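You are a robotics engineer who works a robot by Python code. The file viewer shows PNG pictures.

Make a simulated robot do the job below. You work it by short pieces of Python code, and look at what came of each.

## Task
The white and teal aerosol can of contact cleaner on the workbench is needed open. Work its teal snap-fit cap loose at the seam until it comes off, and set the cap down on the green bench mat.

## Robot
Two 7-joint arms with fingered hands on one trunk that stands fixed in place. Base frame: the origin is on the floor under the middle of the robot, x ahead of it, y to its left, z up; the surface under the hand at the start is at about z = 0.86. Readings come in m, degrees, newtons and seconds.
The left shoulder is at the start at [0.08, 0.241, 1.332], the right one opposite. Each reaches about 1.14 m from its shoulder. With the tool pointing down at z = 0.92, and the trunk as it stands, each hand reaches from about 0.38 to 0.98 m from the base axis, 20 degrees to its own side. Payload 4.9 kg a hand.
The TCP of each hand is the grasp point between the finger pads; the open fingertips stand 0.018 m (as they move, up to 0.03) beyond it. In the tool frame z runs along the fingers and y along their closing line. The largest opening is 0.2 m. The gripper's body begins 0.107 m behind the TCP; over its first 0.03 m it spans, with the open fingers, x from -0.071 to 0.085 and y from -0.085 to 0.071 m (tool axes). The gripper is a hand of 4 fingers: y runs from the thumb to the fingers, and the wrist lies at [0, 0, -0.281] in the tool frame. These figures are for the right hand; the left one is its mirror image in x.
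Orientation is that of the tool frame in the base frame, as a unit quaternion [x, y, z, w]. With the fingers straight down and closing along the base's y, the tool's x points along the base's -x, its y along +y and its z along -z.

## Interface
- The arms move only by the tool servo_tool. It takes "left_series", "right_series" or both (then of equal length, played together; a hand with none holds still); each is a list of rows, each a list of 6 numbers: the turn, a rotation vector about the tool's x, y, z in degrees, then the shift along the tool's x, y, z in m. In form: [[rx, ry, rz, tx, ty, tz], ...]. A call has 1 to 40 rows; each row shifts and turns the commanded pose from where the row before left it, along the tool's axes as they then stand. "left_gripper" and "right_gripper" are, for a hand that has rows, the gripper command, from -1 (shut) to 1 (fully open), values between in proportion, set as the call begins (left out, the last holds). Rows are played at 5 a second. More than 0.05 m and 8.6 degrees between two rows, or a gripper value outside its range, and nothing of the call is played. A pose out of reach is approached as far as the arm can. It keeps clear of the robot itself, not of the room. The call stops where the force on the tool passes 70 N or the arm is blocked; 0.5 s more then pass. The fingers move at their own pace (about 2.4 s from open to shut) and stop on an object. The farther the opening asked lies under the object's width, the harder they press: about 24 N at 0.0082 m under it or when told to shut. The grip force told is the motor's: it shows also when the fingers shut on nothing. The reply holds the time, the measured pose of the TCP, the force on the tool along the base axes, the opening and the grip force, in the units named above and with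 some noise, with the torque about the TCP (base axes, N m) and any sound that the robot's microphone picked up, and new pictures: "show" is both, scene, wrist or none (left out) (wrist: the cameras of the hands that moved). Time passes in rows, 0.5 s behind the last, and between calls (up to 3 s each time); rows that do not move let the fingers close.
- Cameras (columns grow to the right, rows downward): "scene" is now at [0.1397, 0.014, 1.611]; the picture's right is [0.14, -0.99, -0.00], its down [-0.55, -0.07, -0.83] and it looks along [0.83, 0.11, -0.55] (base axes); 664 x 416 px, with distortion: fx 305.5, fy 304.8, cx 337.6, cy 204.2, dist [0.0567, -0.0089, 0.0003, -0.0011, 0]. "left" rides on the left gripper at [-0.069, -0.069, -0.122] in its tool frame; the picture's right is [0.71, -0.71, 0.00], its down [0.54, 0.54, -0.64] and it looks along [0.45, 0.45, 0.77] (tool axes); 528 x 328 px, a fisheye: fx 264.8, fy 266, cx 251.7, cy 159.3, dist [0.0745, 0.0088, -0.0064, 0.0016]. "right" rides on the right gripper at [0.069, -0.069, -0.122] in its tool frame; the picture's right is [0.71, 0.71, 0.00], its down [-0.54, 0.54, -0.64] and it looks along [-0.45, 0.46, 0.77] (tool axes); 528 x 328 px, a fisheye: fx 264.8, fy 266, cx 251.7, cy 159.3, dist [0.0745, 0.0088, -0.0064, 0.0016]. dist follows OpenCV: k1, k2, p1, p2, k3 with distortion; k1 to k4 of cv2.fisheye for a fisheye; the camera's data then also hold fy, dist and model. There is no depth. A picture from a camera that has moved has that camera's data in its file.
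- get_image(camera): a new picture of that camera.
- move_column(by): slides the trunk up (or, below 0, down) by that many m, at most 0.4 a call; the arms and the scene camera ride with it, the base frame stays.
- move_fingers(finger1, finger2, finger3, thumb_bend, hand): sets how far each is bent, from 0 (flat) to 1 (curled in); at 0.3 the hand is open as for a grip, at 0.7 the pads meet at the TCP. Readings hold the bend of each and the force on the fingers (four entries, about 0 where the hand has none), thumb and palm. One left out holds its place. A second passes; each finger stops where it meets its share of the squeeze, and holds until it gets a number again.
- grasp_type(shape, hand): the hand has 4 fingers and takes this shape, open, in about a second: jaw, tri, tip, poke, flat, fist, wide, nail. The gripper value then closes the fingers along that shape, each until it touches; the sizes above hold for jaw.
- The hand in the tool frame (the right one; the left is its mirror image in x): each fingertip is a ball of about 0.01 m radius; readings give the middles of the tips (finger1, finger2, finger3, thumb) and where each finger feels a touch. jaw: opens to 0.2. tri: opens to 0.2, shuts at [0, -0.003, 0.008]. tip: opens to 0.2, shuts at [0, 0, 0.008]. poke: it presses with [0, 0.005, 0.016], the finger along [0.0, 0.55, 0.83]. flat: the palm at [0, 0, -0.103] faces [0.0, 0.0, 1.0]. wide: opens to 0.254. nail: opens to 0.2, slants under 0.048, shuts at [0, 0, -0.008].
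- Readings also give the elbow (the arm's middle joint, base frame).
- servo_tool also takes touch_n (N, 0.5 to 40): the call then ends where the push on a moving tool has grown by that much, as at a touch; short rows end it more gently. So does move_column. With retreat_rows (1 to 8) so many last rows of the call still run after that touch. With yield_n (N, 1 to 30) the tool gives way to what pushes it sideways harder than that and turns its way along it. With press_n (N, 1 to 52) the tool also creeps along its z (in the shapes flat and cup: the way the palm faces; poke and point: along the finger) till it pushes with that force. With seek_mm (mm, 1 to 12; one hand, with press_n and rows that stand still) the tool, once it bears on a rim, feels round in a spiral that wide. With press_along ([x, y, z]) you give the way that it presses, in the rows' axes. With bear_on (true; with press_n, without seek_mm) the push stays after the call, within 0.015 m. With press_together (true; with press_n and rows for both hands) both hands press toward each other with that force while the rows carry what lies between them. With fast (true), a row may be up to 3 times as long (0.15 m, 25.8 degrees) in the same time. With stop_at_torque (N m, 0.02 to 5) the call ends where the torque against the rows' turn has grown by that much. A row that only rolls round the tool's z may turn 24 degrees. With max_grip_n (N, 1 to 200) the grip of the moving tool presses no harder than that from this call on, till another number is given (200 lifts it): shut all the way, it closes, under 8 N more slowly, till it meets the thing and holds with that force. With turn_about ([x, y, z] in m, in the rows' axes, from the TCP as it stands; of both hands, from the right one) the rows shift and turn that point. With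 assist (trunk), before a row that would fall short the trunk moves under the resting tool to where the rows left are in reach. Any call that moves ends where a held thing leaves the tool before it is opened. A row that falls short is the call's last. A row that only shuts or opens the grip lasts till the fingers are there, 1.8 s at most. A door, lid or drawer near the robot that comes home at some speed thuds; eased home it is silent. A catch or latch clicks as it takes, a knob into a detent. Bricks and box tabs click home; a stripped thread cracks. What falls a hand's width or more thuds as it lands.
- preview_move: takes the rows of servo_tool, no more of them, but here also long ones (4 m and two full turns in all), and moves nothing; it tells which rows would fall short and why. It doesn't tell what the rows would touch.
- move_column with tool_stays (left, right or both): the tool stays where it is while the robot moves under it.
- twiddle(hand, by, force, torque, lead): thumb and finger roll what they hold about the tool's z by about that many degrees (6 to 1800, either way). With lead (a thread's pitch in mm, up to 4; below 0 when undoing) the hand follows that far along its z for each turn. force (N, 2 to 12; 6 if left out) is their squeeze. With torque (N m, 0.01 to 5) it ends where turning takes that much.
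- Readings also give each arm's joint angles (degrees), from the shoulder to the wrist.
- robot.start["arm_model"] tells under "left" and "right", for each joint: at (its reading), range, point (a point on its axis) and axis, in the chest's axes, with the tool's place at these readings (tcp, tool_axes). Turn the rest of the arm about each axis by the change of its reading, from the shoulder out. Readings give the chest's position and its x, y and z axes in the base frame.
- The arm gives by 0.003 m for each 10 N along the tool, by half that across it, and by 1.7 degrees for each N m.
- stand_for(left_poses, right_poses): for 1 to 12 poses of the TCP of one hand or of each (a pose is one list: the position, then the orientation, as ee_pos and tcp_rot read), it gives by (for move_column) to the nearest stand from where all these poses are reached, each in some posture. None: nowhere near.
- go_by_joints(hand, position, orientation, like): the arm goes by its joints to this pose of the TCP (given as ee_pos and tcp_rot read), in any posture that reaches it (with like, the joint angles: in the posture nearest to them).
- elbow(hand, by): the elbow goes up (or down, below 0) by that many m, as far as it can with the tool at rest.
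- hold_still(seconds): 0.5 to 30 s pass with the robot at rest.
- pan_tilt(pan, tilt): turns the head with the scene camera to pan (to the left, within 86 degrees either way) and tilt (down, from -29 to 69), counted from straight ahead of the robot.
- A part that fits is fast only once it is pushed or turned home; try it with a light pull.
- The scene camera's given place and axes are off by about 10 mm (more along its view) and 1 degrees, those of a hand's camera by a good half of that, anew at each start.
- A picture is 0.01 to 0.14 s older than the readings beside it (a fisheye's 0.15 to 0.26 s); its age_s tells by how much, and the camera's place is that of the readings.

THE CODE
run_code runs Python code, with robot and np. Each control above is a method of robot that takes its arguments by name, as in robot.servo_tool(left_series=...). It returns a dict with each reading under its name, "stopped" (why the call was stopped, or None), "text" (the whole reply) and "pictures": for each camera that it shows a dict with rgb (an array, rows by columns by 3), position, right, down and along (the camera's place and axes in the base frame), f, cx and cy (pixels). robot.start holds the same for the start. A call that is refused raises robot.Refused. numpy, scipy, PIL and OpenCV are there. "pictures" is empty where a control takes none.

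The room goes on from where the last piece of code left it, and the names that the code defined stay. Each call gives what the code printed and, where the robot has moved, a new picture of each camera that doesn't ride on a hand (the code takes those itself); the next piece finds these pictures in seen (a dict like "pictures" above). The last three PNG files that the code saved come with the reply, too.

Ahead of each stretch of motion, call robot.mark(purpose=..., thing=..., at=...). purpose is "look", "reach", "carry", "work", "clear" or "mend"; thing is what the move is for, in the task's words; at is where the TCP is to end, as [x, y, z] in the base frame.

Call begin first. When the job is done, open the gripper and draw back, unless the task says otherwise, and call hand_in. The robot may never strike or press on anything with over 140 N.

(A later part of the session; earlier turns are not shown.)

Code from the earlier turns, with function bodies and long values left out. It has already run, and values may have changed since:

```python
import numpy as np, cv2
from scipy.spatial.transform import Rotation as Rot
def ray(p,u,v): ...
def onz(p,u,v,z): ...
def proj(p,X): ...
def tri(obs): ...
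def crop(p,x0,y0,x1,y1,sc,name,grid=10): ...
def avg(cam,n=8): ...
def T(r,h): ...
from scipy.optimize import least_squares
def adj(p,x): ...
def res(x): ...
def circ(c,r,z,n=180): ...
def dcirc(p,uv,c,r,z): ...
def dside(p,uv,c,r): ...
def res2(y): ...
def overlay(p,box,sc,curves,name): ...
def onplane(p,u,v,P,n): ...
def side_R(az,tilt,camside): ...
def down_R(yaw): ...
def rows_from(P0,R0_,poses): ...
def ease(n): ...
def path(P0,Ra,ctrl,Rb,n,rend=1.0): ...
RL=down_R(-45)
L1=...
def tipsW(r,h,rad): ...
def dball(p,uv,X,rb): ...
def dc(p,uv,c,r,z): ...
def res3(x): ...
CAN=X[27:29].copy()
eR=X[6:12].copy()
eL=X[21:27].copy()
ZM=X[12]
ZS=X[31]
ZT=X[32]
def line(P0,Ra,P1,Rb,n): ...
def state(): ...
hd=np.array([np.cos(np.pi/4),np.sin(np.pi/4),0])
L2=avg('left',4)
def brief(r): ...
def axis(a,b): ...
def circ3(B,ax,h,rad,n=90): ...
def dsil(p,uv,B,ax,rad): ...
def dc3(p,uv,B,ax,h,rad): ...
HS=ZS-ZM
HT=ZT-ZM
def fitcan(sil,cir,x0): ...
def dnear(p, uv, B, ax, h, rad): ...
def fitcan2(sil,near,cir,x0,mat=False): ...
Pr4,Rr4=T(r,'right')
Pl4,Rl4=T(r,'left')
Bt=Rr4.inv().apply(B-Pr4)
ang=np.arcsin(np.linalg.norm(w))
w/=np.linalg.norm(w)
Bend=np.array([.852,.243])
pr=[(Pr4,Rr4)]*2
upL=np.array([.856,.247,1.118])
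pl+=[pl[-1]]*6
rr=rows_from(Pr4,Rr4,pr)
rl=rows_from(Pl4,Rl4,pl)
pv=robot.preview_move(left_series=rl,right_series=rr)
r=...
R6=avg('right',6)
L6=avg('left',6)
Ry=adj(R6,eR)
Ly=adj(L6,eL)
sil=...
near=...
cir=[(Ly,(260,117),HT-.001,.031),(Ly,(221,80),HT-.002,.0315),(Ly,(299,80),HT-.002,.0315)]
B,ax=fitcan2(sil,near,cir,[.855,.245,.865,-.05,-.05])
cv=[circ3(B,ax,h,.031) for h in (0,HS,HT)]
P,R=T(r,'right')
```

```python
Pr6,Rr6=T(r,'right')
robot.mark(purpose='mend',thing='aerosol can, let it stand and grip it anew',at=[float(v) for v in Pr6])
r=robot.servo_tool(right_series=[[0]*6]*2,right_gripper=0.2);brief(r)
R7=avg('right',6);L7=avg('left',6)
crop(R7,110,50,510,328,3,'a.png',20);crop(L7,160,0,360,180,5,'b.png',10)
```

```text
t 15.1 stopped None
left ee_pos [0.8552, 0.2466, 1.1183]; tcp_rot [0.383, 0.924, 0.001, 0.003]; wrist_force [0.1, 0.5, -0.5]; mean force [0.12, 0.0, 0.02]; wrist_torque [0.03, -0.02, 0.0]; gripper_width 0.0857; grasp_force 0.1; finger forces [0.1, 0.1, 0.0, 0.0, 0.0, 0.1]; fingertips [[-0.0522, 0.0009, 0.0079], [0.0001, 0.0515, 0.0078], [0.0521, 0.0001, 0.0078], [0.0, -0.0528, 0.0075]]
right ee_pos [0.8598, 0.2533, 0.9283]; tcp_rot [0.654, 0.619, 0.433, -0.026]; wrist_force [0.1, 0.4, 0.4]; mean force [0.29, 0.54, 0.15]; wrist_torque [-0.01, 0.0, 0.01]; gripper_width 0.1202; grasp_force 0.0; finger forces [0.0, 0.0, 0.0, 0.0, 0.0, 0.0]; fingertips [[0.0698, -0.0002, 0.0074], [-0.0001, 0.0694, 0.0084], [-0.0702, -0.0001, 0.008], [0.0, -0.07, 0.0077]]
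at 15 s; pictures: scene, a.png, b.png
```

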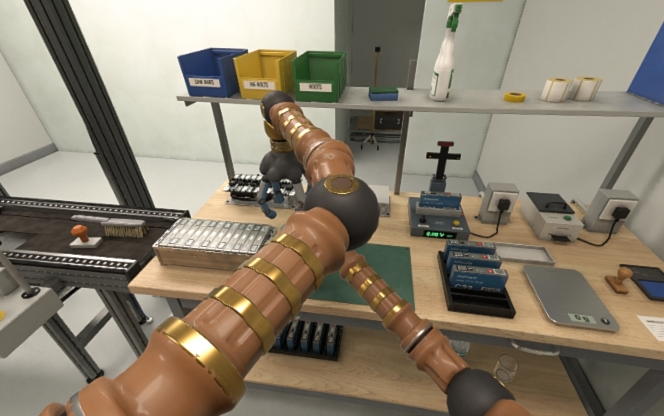

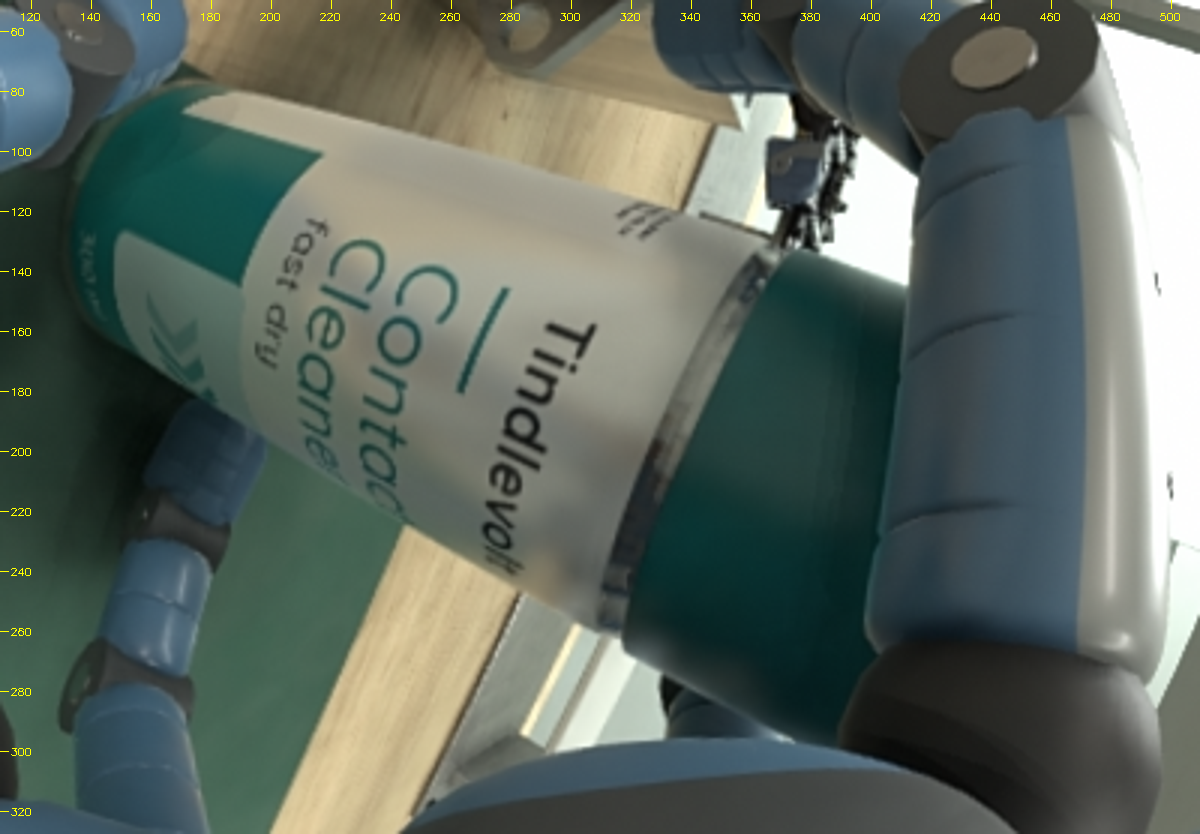

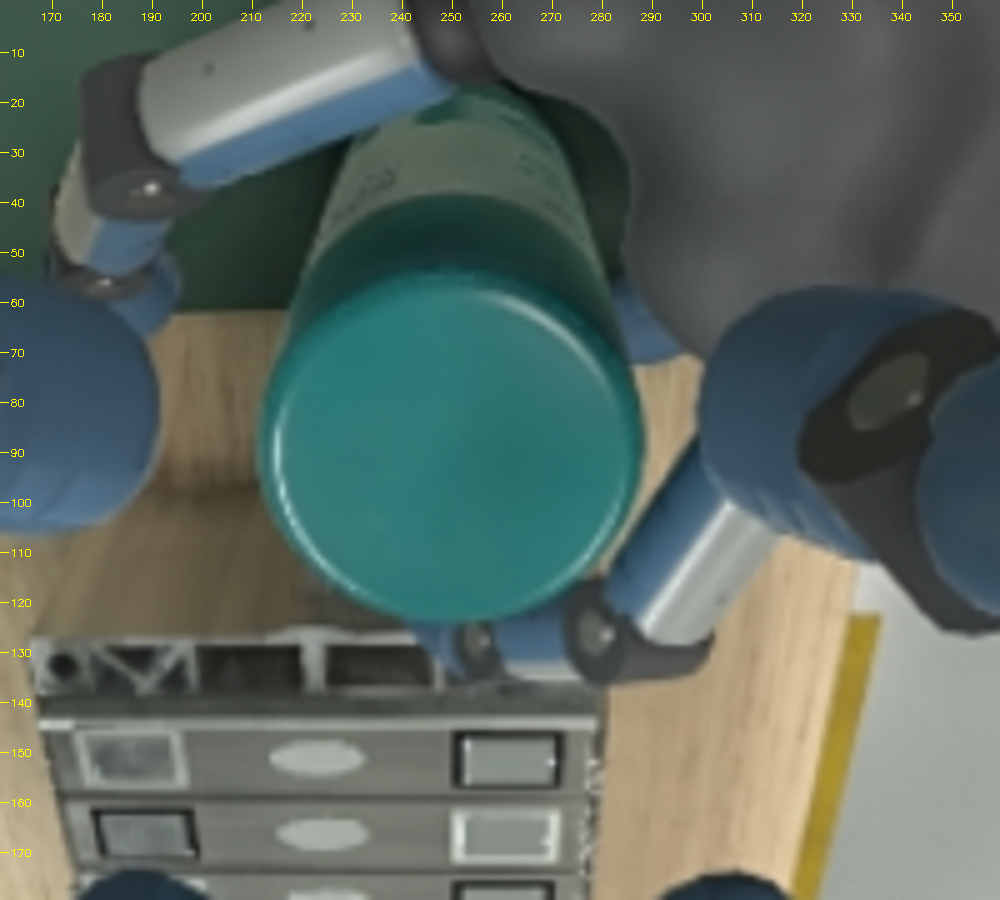

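```python
Ry=adj(R7,eR);Ly=adj(L7,eL)
sil=[(Ry,(215,85),.0305),(Ry,(290,103.5),.0305),(Ry,(355,126),.0305),(Ry,(160,171),.0305),(Ry,(245,225),.0305),(Ry,(305,258),.0305),(Ly,(225,38),.0305),(Ly,(276,37),.0305)]
near=[(Ry,(338,205),HS,.031),(Ry,(320,250),HS,.031),(Ry,(360,160),HS,.031),(Ly,(251,38.3),HS,.031),(Ry,(131,130),0.001,.0305)]
cir=[(Ly,(249,124),HT-.001,.031),(Ly,(211.3,88),HT-.002,.0315),(Ly,(288.7,88),HT-.002,.0315)]
B,ax=fitcan2(sil,near,cir,[.855,.245,.865,0,0])
def topfit(Lp,pts,c0):
    o=least_squares(lambda y:[dc(Lp,uv,y[:2],y[2],ZT-.002) for uv in pts],[*c0,.031],x_scale=.01);return o.x,np.round(o.fun,1)
print('now',topfit(Ly,[(249,124),(211.3,88),(288.7,88)],CAN))
print('before',topfit(adj(L1,eL),[(240,128.3),(202,93),(279.3,93)],CAN))
print('before2',topfit(adj(L2,eL),[(246,163),(198.5,122),(294,122)],CAN))
P,R=T(r,'right')
for t in P+R.apply(r['right_fingertips']):
    v=t-B;print(round(v[2],4),'lat',round(v@[-.7071,.7071,0],4),'along',round(v@hd,4))
```

```text
base [0.8508 0.2474 0.8645] axis [ 0.012 -0.009  1.   ] lean 0.8 az -36.3 [ 2.1  4.4  2.5  2.8  3.2  1.8  5.4 -0.2 -0.2 -1.   0.8 -1.4  1.2  0.4
  0.9 -1. ]
now (array([0.85363674, 0.24738729, 0.03183079]), array([-0.,  0.,  0.]))
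before (array([0.85403273, 0.24672907, 0.03177115]), array([ 0.,  0., -0.]))
before2 (array([0.85448217, 0.24624907, 0.03139663]), array([-0.,  0.,  0.]))
0.1009 lat 0.0441 along 0.0481
0.0933 lat -0.0542 along 0.0466
0.0167 lat -0.0481 along -0.0153
0.0238 lat 0.0507 along -0.0132
at 15 s; pictures: none, as the robot has not moved
```

```python
CAN=np.array([.8530,.2478])
Rg=side_R(45,7,'L');G=np.array([.8482,.2435,.9395])
Pr7,Rr7=T(r,'right');Pl7,Rl7=T(r,'left')
pr=path(Pr7,Rr7,[(Pr7+G)/2+[0,0,.002],G],Rg,9);pr+=[pr[-1]]*1
pl=[(Pl7,Rl7)]*4+path(Pl7,Rl7,[np.r_[CAN,1.066]],RL,6)
rr=rows_from(Pr7,Rr7,pr);rl=rows_from(Pl7,Rl7,pl)
pv=robot.preview_move(left_series=rl,right_series=rr);print(pv['text'])
if 'every row is in reach' in pv['text']:
    robot.mark(purpose='mend',thing='body of the aerosol can, grip it anew with a level hand',at=[float(v) for v in G])
    r=robot.servo_tool(left_series=rl,right_series=rr);brief(r)
    R8=avg('right',4);L8=avg('left',4)
    crop(R8,0,0,528,328,2,'a.png',50);crop(L8,0,0,528,328,2,'b.png',50)
```

```text
every row is in reach
left fingertips at the last pose, as now bent (base frame): [[0.891, 0.211, 1.059], [0.891, 0.285, 1.059], [0.818, 0.285, 1.059], [0.818, 0.211, 1.059]]
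right fingertips at the last pose, as now bent (base frame): [[0.822, 0.287, 0.986], [0.892, 0.218, 0.986], [0.884, 0.208, 0.888], [0.814, 0.278, 0.888]]
t 17.5 stopped None
left ee_pos [0.8547, 0.248, 1.066]; tcp_rot [0.383, 0.924, -0.001, -0.003]; wrist_force [0.6, -1.1, -0.2]; wrist_torque [-0.02, 0.0, -0.02]; gripper_width 0.0857; grasp_force 0.0; finger forces [0.0, 0.1, 0.1, 0.1, 0.0, 0.0]; fingertips [[-0.0522, 0.0009, 0.0079], [0.0001, 0.0515, 0.0078], [0.0521, 0.0001, 0.0078], [0.0, -0.0528, 0.0075]]
right ee_pos [0.8482, 0.2416, 0.9383]; tcp_rot [0.529, 0.532, 0.661, 0.002]; wrist_force [0.3, -0.2, 0.2]; wrist_torque [-0.03, 0.02, 0.01]; gripper_width 0.1201; grasp_force 0.0; finger forces [0.0, 0.1, 0.0, 0.0, 0.0, 0.0]; fingertips [[0.0698, -0.0002, 0.0074], [-0.0001, 0.0694, 0.0084], [-0.0702, -0.0001, 0.008], [0.0, -0.07, 0.0077]]
at 17 s; pictures: scene, a.png, b.png
```

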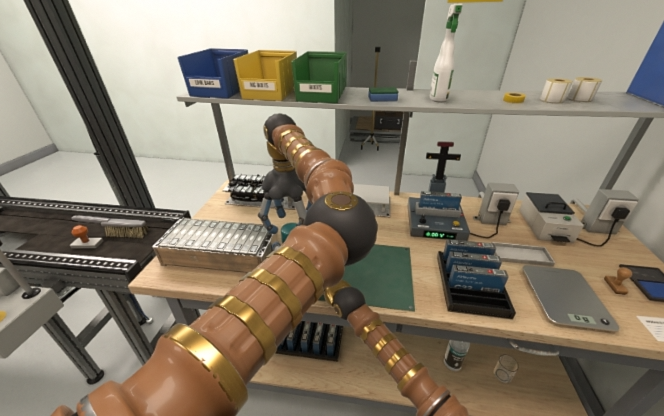

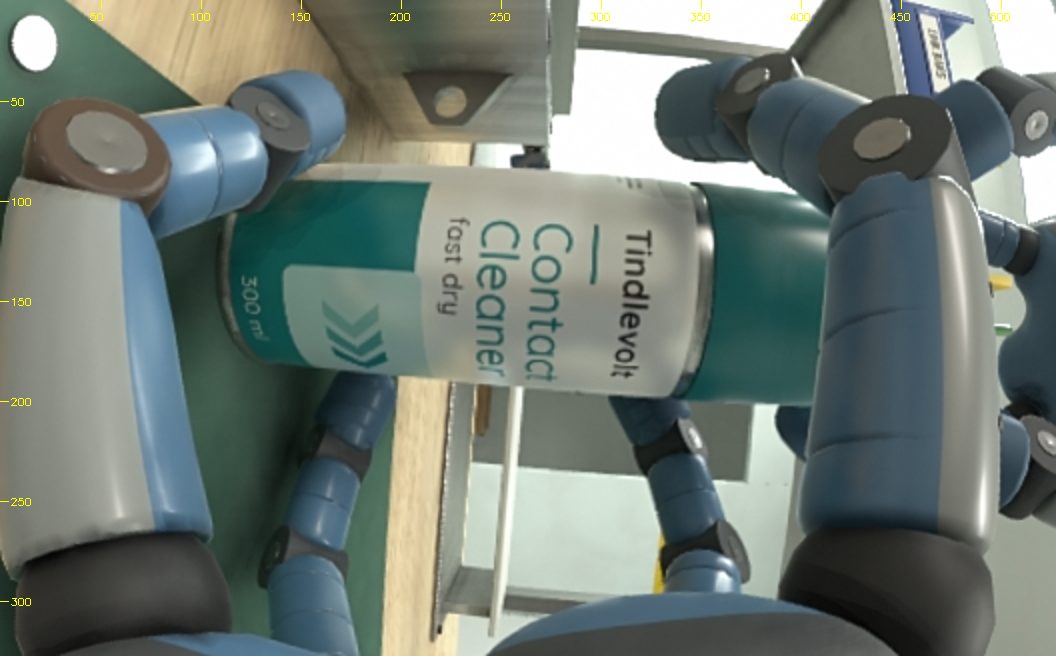

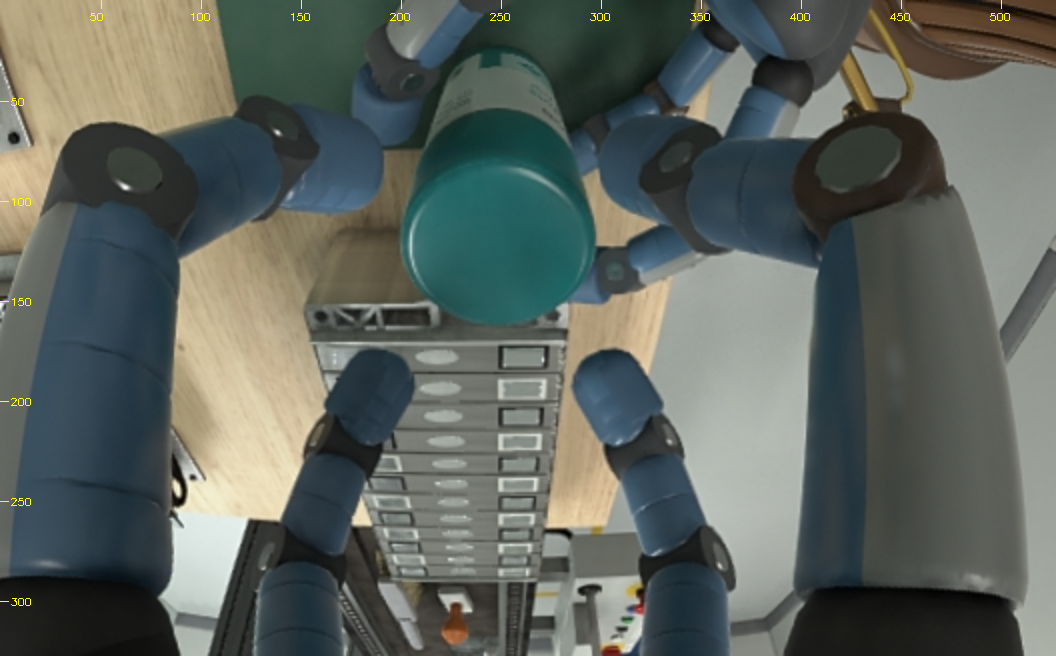

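```python
Pr8,Rr8=T(r,'right');Pl8,Rl8=T(r,'left')
GL=np.array([.8532,.2476,1.026])
rl=line(Pl8,Rl8,GL,RL,6)
rr=rows_from(Pr8,Rr8,[(Pr8+[-.0002,.001,0],Rr8)])+[[0]*6]*5
robot.mark(purpose='reach',thing='teal snap-fit cap',at=[float(v) for v in GL])
r=robot.servo_tool(left_series=rl,right_series=rr,right_gripper=-0.05,touch_n=6);brief(r)
R9=avg('right',4);L9=avg('left',4)
crop(R9,0,0,528,328,2,'a.png',50);crop(L9,0,0,528,328,2,'b.png',50)
```

```text
t 19.9 stopped None
left ee_pos [0.8538, 0.249, 1.0259]; tcp_rot [0.382, 0.924, 0.001, 0.002]; wrist_force [-0.8, 0.6, 0.1]; wrist_torque [-0.02, -0.01, 0.01]; gripper_width 0.0857; grasp_force 0.0; finger forces [0.0, 0.0, 0.0, 0.1, 0.0, 0.1]; fingertips [[-0.0522, 0.0009, 0.0079], [0.0001, 0.0515, 0.0078], [0.0521, 0.0001, 0.0078], [0.0, -0.0528, 0.0075]]
right ee_pos [0.8483, 0.2427, 0.9381]; tcp_rot [0.529, 0.532, 0.661, 0.001]; wrist_force [1.0, 0.2, 1.2]; wrist_torque [-0.05, 0.02, -0.02]; gripper_width 0.0953; grasp_force 3.9; finger forces [3.1, 3.6, 4.3, 0.1, 4.0, 0.0]; fingertips [[0.056, 0.0, 0.0084], [-0.0001, 0.0562, 0.0078], [-0.057, -0.0002, 0.0081], [0.0009, -0.0572, 0.0083]]; touch [[0.0506, 0.0053, 0.0072], [0.0057, 0.0522, 0.006], [-0.052, -0.0046, 0.0082], [-0.0052, -0.0512, 0.0094]]
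at 20 s; pictures: scene, a.png, b.png
```

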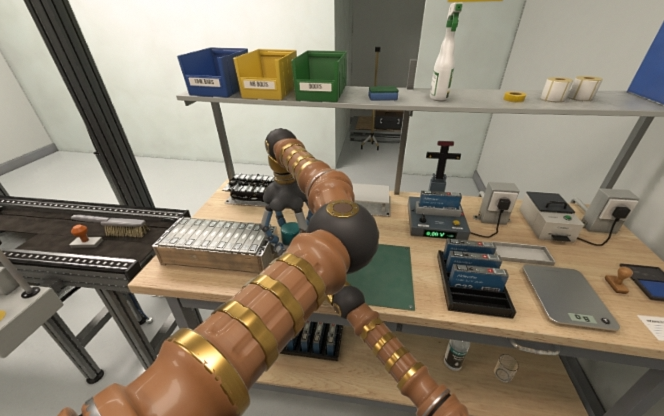

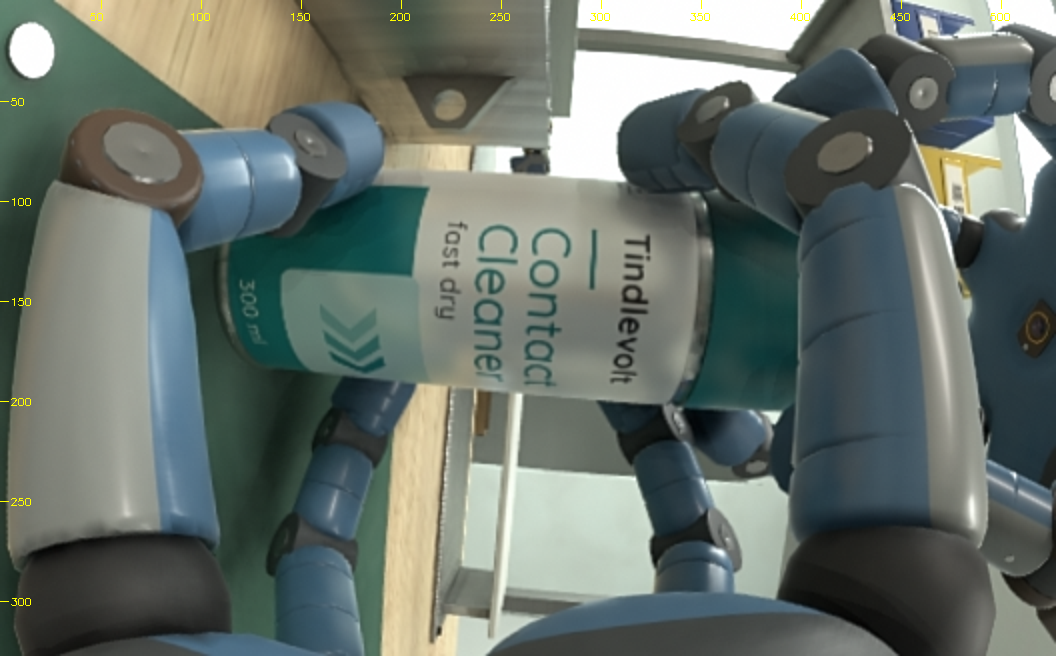

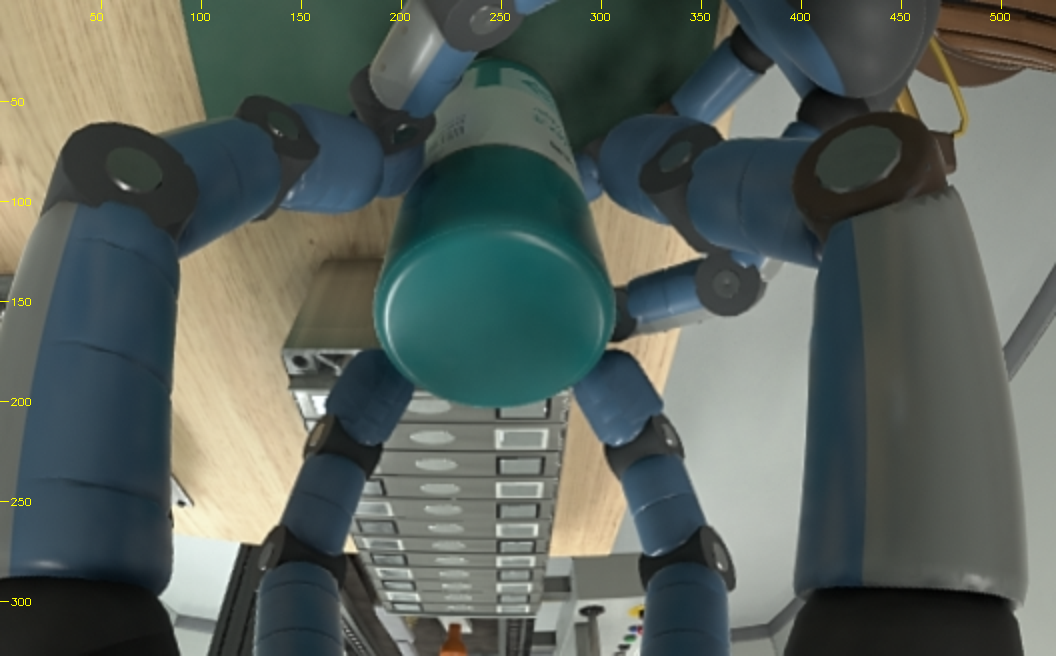

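```python
Pl9,Rl9=T(r,'left')
rl=rows_from(Pl9,Rl9,[(Pl9+[-.0005,-.001,0],Rl9)])+[[0]*6]*6
robot.mark(purpose='reach',thing='teal snap-fit cap',at=[float(v) for v in GL])
r=robot.servo_tool(left_series=rl,left_gripper=-1);brief(r)
R9=avg('right',4);L9=avg('left',4)
crop(R9,0,0,528,328,2,'a.png',50);crop(L9,0,0,528,328,2,'b.png',50)
```

```text
t 22.4 stopped None
left ee_pos [0.8522, 0.2484, 1.0257]; tcp_rot [0.382, 0.924, 0.0, 0.002]; wrist_force [0.7, 0.2, 0.3]; mean force [-0.01, -0.08, 0.23]; wrist_torque [-0.04, -0.04, -0.03]; gripper_width 0.0622; grasp_force 23.8; finger forces [21.2, 20.8, 21.2, 0.1, 20.3, 0.1]; fingertips [[-0.0386, -0.0001, 0.0081], [0.0004, 0.0379, 0.0073], [0.0382, -0.0002, 0.0067], [-0.0005, -0.0405, 0.0076]]; touch [[-0.0312, -0.0005, 0.0083], [-0.0001, 0.0309, 0.0069], [0.0317, 0.0006, 0.0061], [0.0005, -0.0338, 0.0074]]
right ee_pos [0.8469, 0.2426, 0.939]; tcp_rot [0.529, 0.532, 0.661, 0.001]; wrist_force [-1.1, -1.5, 0.7]; mean force [0.17, -0.66, 0.85]; wrist_torque [-0.02, 0.03, 0.0]; gripper_width 0.0964; grasp_force 2.5; finger forces [1.8, 1.7, 2.4, 0.0, 2.1, 0.0]; fingertips [[0.0573, -0.0018, 0.0082], [-0.0001, 0.0562, 0.0078], [-0.057, -0.0002, 0.0081], [0.0004, -0.0581, 0.0081]]; touch [[0.0513, 0.0058, 0.0072], [0.0049, 0.0509, 0.0063], [-0.0513, -0.005, 0.0081], [-0.0064, -0.0521, 0.0086]]
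at 22 s; pictures: scene, a.png, b.png
```

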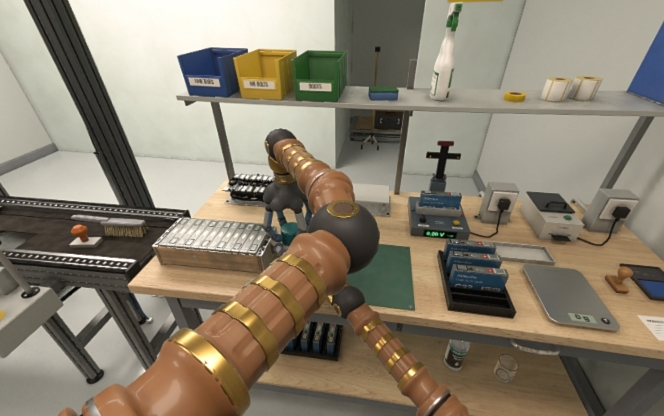

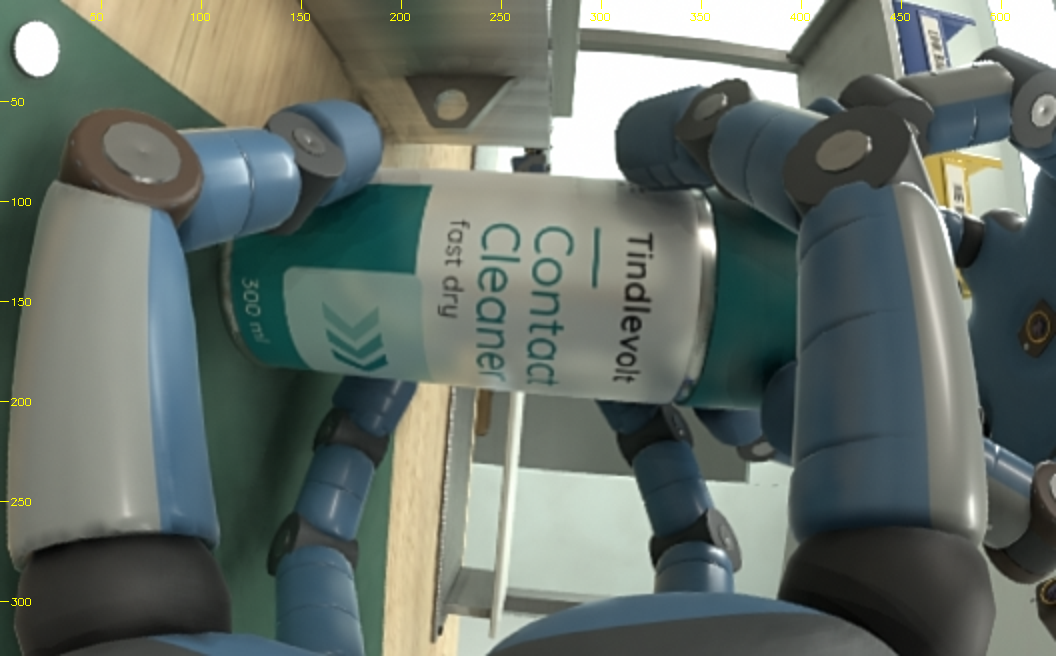

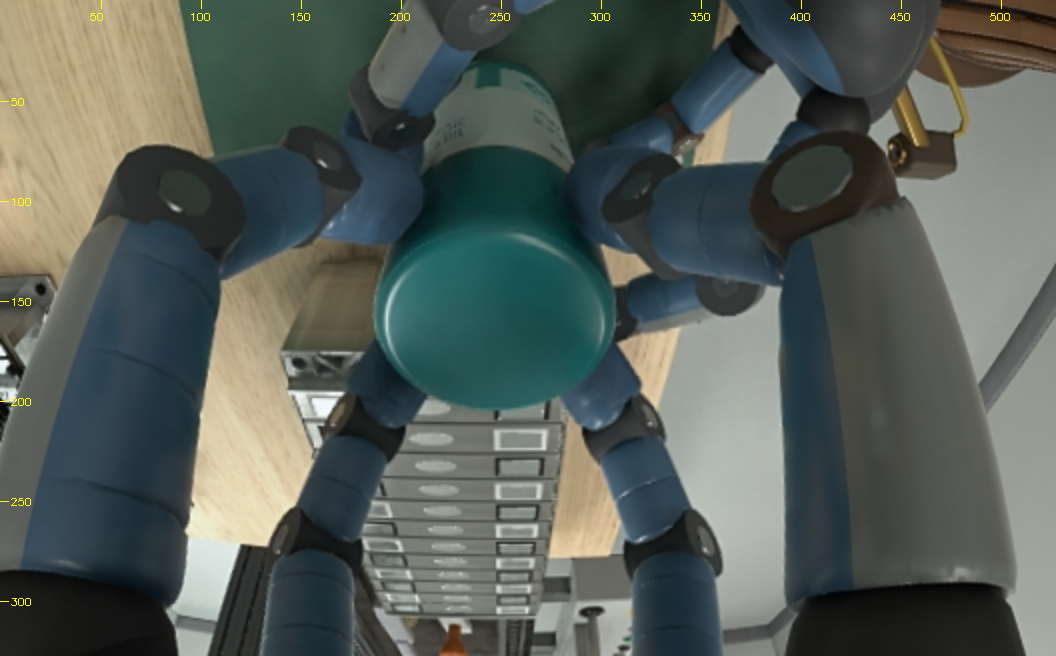

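```python
robot.mark(purpose='reach',thing='body of the aerosol can, to hold it',at=[float(v) for v in G])
r=robot.servo_tool(right_series=[[0]*6]*5,right_gripper=-0.15);brief(r)
R9=avg('right',4);L9=avg('left',4)
crop(R9,0,0,528,328,2,'a.png',50);crop(L9,0,0,528,328,2,'b.png',50)
```

```text
t 24.1 stopped None
left ee_pos [0.8523, 0.2481, 1.0262]; tcp_rot [0.384, 0.923, 0.001, 0.002]; wrist_force [-2.8, -1.6, 0.2]; mean force [-1.3, -1.28, 0.07]; wrist_torque [0.04, 0.04, -0.07]; gripper_width 0.0625; grasp_force 24.1; finger forces [21.7, 20.4, 21.2, 0.1, 22.5, 0.0]; fingertips [[-0.0386, -0.0001, 0.0081], [0.0, 0.037, 0.0069], [0.0382, -0.0002, 0.0067], [-0.0005, -0.0405, 0.0076]]; touch [[-0.033, -0.0001, 0.0087], [0.0, 0.0303, 0.0065], [0.0322, -0.0001, 0.0071], [0.0, -0.0343, 0.0072]]
right ee_pos [0.8485, 0.2436, 0.938]; tcp_rot [0.529, 0.533, 0.66, -0.002]; wrist_force [1.7, 1.1, 0.3]; mean force [1.28, 1.41, 0.02]; wrist_torque [-0.17, 0.14, 0.06]; gripper_width 0.0917; grasp_force 19.6; finger forces [16.6, 16.6, 19.7, 0.1, 19.3, 0.0]; fingertips [[0.0501, -0.0041, 0.0059], [-0.0043, 0.0522, 0.0075], [-0.0528, 0.0033, 0.0072], [-0.0001, -0.0551, 0.0059]]; touch [[0.0452, 0.0007, 0.0061], [0.0003, 0.0467, 0.0051], [-0.0482, -0.0016, 0.0071], [-0.0039, -0.0498, 0.0075]]
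at 24 s; pictures: scene, a.png, b.png
```

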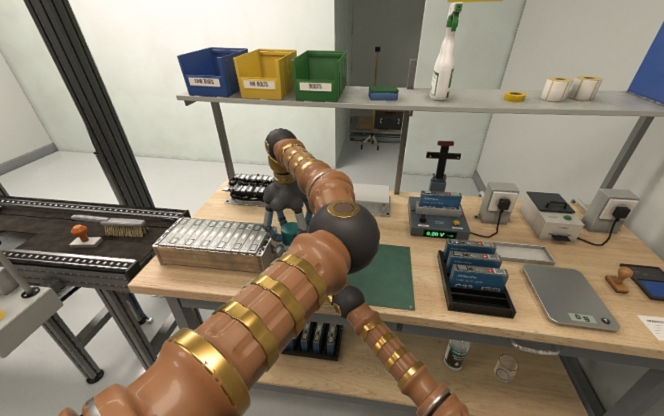

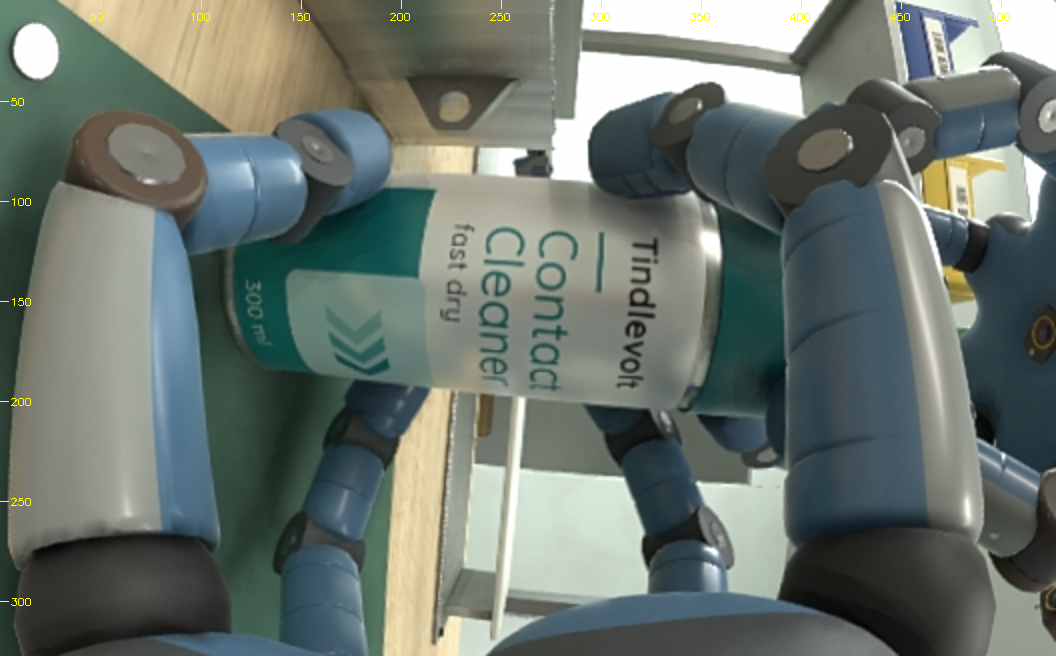

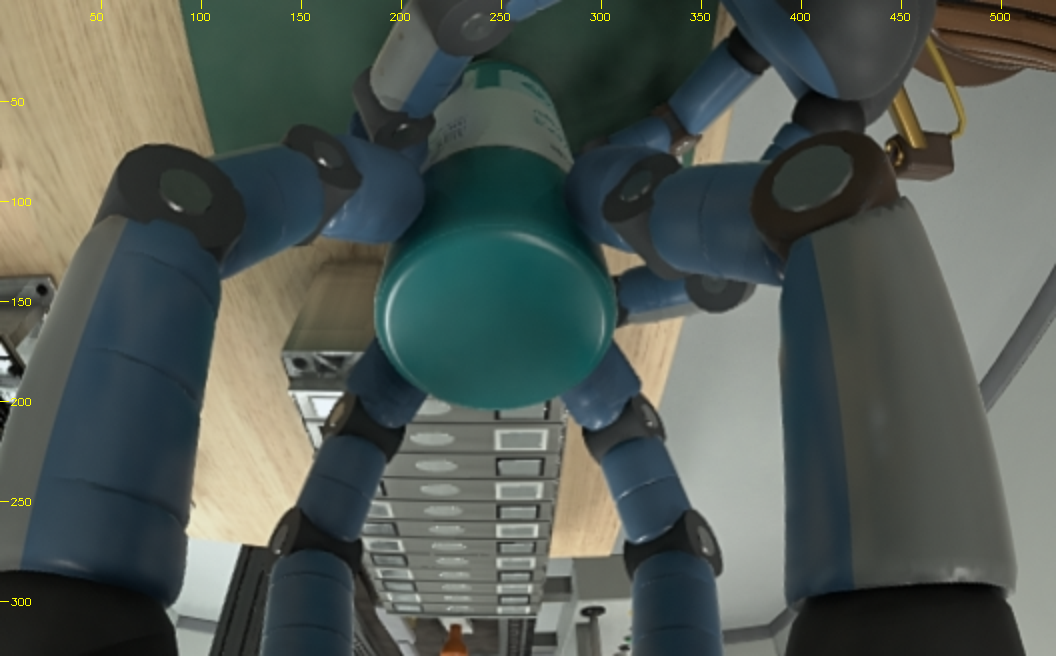

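```python
robot.mark(purpose='work',thing='teal snap-fit cap, rock it loose at the seam',at=[.8523,.2481,1.038])
rl=[[0,a,0,0,0,-.0015] for a in (2,2,-2,-2,-2,-2,2,2)]
r=robot.servo_tool(left_series=rl,turn_about=[0,0,.033]);brief(r);print(r['text'][-400:])
R9=avg('right',4);L9=avg('left',4)
crop(R9,0,0,528,328,2,'a.png',50);crop(L9,0,0,528,328,2,'b.png',50)
```

```text
t 26.8 stopped None
left ee_pos [0.8534, 0.2463, 1.0388]; tcp_rot [0.383, 0.924, 0.003, 0.001]; wrist_force [-1.0, 0.5, 0.8]; wrist_torque [0.03, 0.0, 0.02]; gripper_width 0.0624; grasp_force 24.4; finger forces [21.7, 21.4, 21.1, 0.0, 21.5, 0.0]; fingertips [[-0.0386, -0.0001, 0.0081], [0.0, 0.037, 0.0069], [0.0394, -0.0005, 0.0079], [-0.0005, -0.0405, 0.0076]]; touch [[-0.0318, 0.0006, 0.0077], [0.0, 0.0309, 0.0069], [0.0319, -0.001, 0.0086], [-0.0002, -0.0339, 0.0067]]
right ee_pos [0.8476, 0.243, 0.9382]; tcp_rot [0.528, 0.531, 0.663, 0.0]; wrist_force [-0.2, 0.4, 0.1]; wrist_torque [0.01, 0.02, -0.02]; gripper_width 0.0921; grasp_force 19.6; finger forces [20.7, 20.5, 20.8, 0.0, 20.2, 0.1]; fingertips [[0.0501, -0.0041, 0.0059], [-0.0043, 0.0522, 0.0075], [-0.0528, 0.0033, 0.0072], [-0.0001, -0.0551, 0.0059]]; touch [[0.0443, 0.0008, 0.0058], [0.0012, 0.0481, 0.0052], [-0.0481, -0.0021, 0.0065], [-0.0033, -0.0499, 0.0088]]
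heard pop
, [-0.0033, -0.0499, 0.0088]]
right_joint angles: [5.9, 31.9, -52.5, 76.3, 25.9, -13.2, 43.7]
right_elbow: [0.339, -0.2382, 0.9668]
left joints allow a turn about the tool's z of: [180.0, -160.0]
trunk travel left (down, up): [-0.351, 0.489]
chest position: [0.0079, -0.0006, 1.3323]
chest axes: [[1.0, 0.0, -0.0058], [0.0, 1.0, -0.0002], [0.0058, 0.0002, 1.0]]
head pan, tilt: [7.8, 33.1]
heard: pop
at 27 s; pictures: scene, a.png, b.png
```

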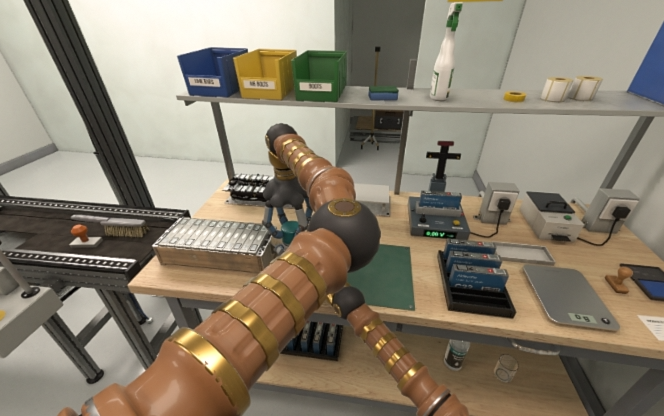

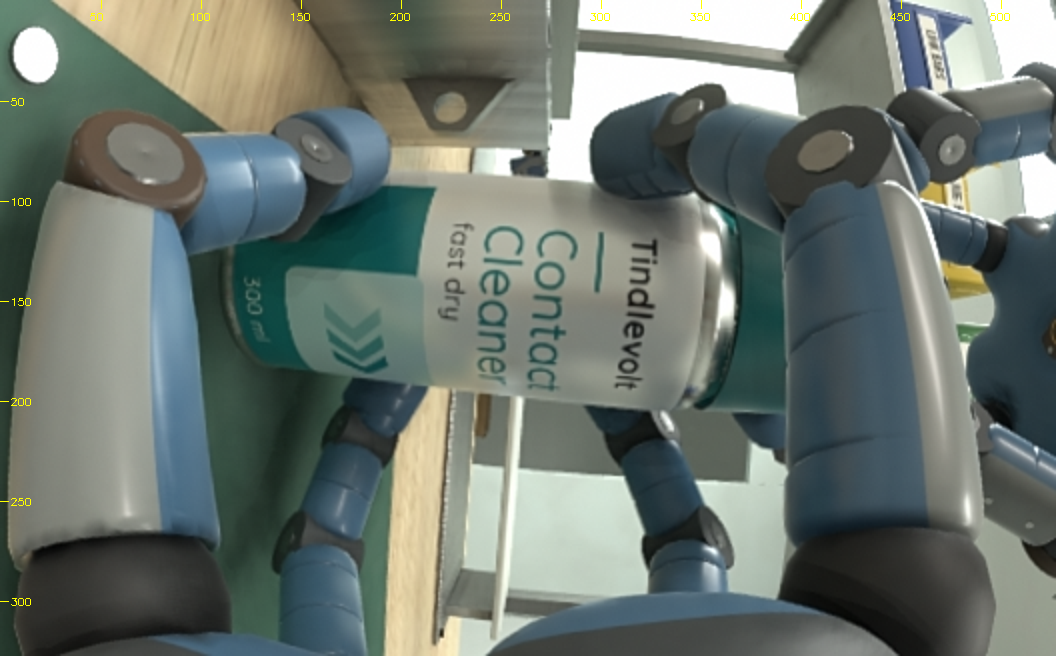

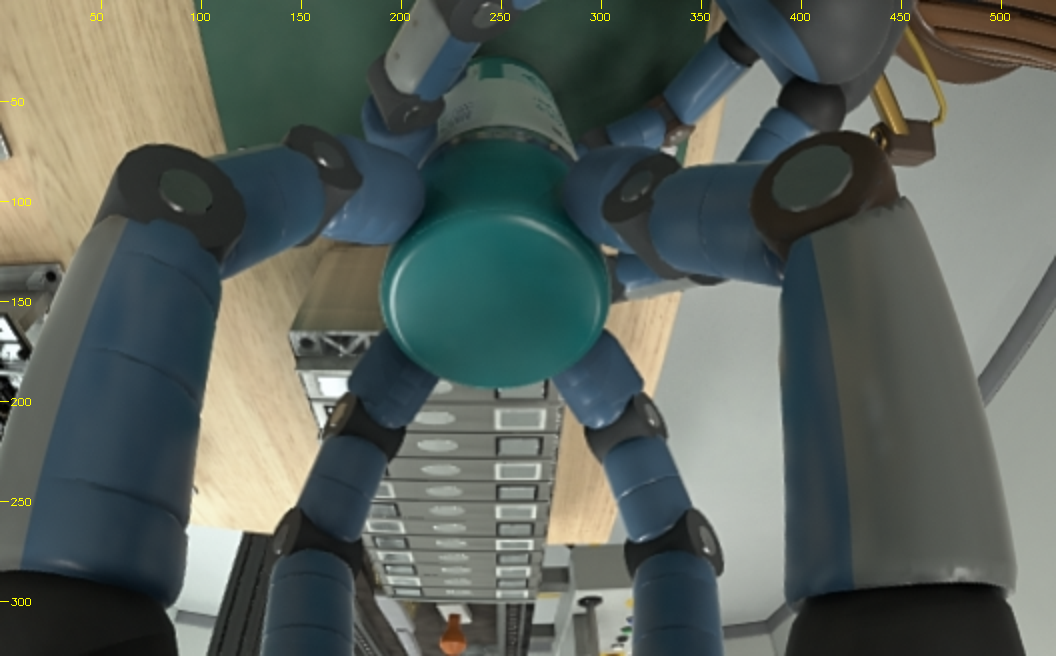

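```python
Pl,Rl=T(r,'left')
up=Pl+[0,0,.062]
robot.mark(purpose='carry',thing='teal snap-fit cap, lift it off the can',at=[float(v) for v in up])
r=robot.servo_tool(left_series=line(Pl,Rl,up,RL,6));brief(r)
R10=avg('right',6);L10=avg('left',6)
crop(R10,0,0,528,328,2,'a.png',50);crop(L10,160,0,360,220,4,'b.png',10)
```

```text
t 28.5 stopped None
left ee_pos [0.8524, 0.2446, 1.1017]; tcp_rot [0.383, 0.924, 0.0, -0.003]; wrist_force [-0.6, -0.9, -0.2]; wrist_torque [0.02, 0.0, 0.01]; gripper_width 0.0624; grasp_force 24.1; finger forces [21.7, 21.5, 21.1, 0.0, 21.5, 0.1]; fingertips [[-0.0386, -0.0001, 0.0081], [0.0, 0.037, 0.0069], [0.0394, -0.0005, 0.0079], [-0.0005, -0.0405, 0.0076]]; touch [[-0.0315, -0.0006, 0.0082], [-0.0006, 0.0311, 0.0076], [0.0322, -0.0011, 0.0078], [-0.0001, -0.0337, 0.0071]]
right ee_pos [0.8475, 0.243, 0.938]; tcp_rot [0.529, 0.53, 0.663, -0.001]; wrist_force [0.0, 0.5, 0.3]; wrist_torque [0.0, 0.02, -0.01]; gripper_width 0.092; grasp_force 19.3; finger forces [21.3, 20.5, 21.3, 0.1, 20.4, 0.0]; fingertips [[0.0501, -0.0041, 0.0059], [-0.0033, 0.052, 0.0071], [-0.0528, 0.0033, 0.0072], [-0.0001, -0.0551, 0.0059]]; touch [[0.0461, 0.0011, 0.0063], [0.0012, 0.0482, 0.0061], [-0.0488, -0.0022, 0.0073], [-0.004, -0.05, 0.0084]]
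at 28 s; pictures: scene, a.png, b.png
```

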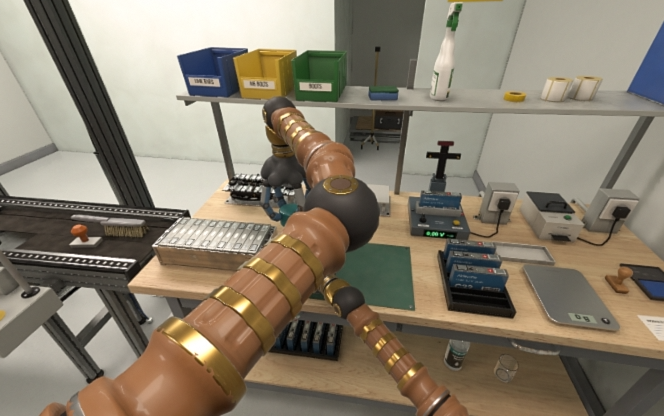

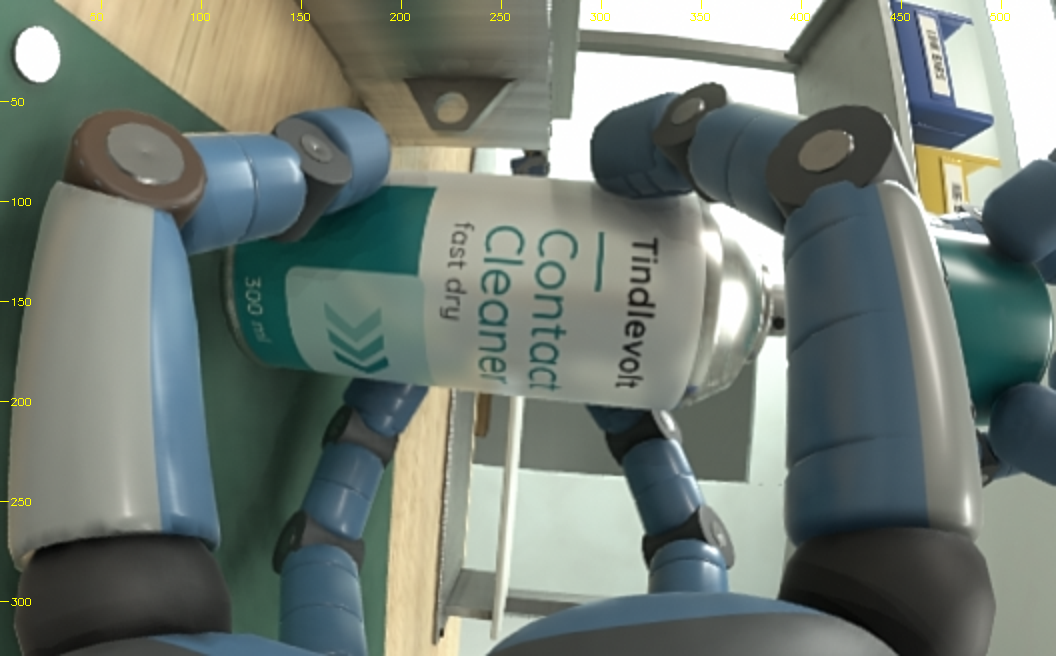

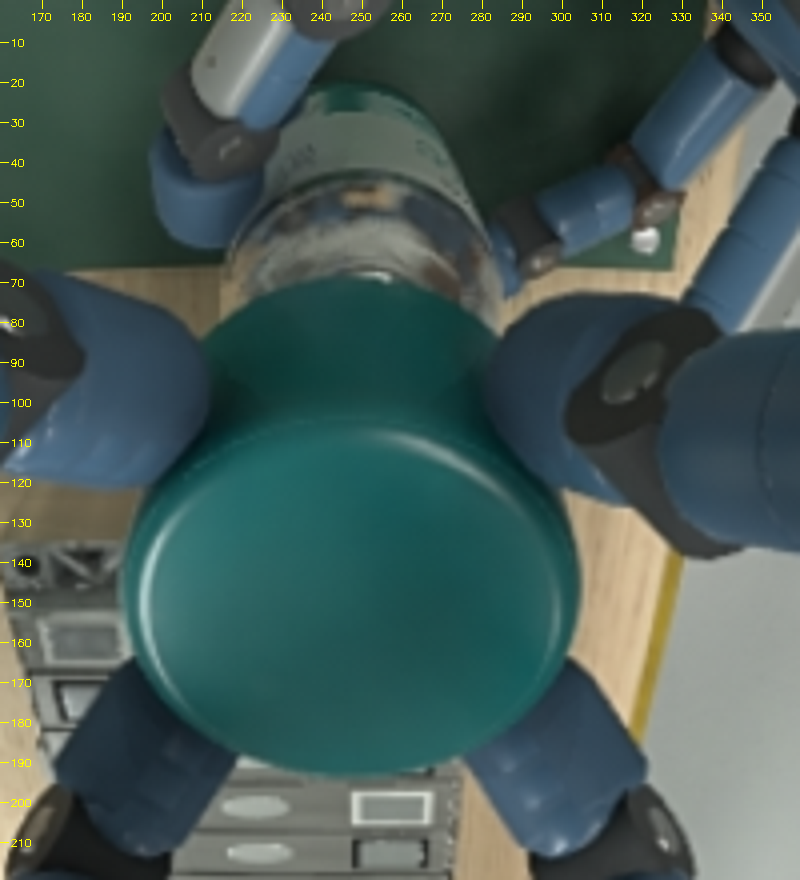

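```python
Pl,Rl=T(r,'left');Pr,Rr=T(r,'right')
Ly=adj(L10,eL)
o=least_squares(lambda y:[dc(Ly,uv,y[:2],.0316,y[2]) for uv in [(190.8,147),(304.7,147),(248,193)]],[*Pl[:2],1.10],x_scale=.01)
drop=Pl[2]-(o.x[2]+.002-(ZT-ZS));print('cap top',o.x,o.fun,'bottom under TCP',drop)
SP=np.array([.85,.07]);hov=np.r_[SP,ZM+drop+.012]
endR=np.array([.66,-.08,1.03])
pr=[(Pr,Rr)]*3+path(Pr,Rr,[Pr-.13*hd+[0,0,.01],np.array([.70,.06,.97]),endR],side_R(35,12,'L'),13);pr+=[pr[-1]]*4
pl=[(Pl,Rl)]*6+path(Pl,Rl,[np.array([.852,.12,1.125]),np.r_[SP,1.06],hov],RL,14)
def hand_pts(P,R,rt,sg):
    q=[]
    for a in ((1,0),(0,1),(-1,0),(0,-1)):
        q+=[[a[0]*rr_,a[1]*rr_,z] for rr_,z in ((rt,.008),(rt+.02,-.012),(.088,-.055),(.07,-.08),(.06,-.11))]
    q+=[[sg*.069,-.069,-.122],[0,0,.04*(sg<0)]]+[[.045*i,.045*j,-.12] for i in(-1,1) for j in(-1,1)]
    return P+R.apply(q)
from scipy.spatial.distance import cdist
print([round(cdist(hand_pts(*a,.04,-1),hand_pts(*b,.07,1)).min(),3) for a,b in zip(pl,pr)])
rr=rows_from(Pr,Rr,pr);rl=rows_from(Pl,Rl,pl)
for q in (rr,rl):
    q=np.array(q);print(np.linalg.norm(q[:,:3],axis=1).max(),np.linalg.norm(q[:,3:],axis=1).max())
pv=robot.preview_move(left_series=rl,right_series=rr);print(pv['text'])
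```

```text
cap top [0.85342985 0.24498231 1.10535504] [-1.18868674e-14  6.08710131e-14 -3.37173323e-15] bottom under TCP 0.03884869599339802
[np.float64(0.086), np.float64(0.086), np.float64(0.086), np.float64(0.087), np.float64(0.09), np.float64(0.096), np.float64(0.105), np.float64(0.118), np.float64(0.128), np.float64(0.138), np.float64(0.144), np.float64(0.149), np.float64(0.143), np.float64(0.139), np.float64(0.142), np.float64(0.151), np.float64(0.157), np.float64(0.159), np.float64(0.163), np.float64(0.165)]
1.3878413286998141 0.04541468492707513
0.03892034688038721 0.030803505273190444
every row is in reach
left fingertips at the last pose, as now bent (base frame): [[0.879, 0.044, 0.905], [0.878, 0.098, 0.906], [0.824, 0.098, 0.905], [0.824, 0.043, 0.906]]
right fingertips at the last pose, as now bent (base frame): [[0.648, -0.041, 1.061], [0.694, -0.103, 1.064], [0.682, -0.113, 0.995], [0.637, -0.049, 0.991]]
at 28 s; pictures: scene
```

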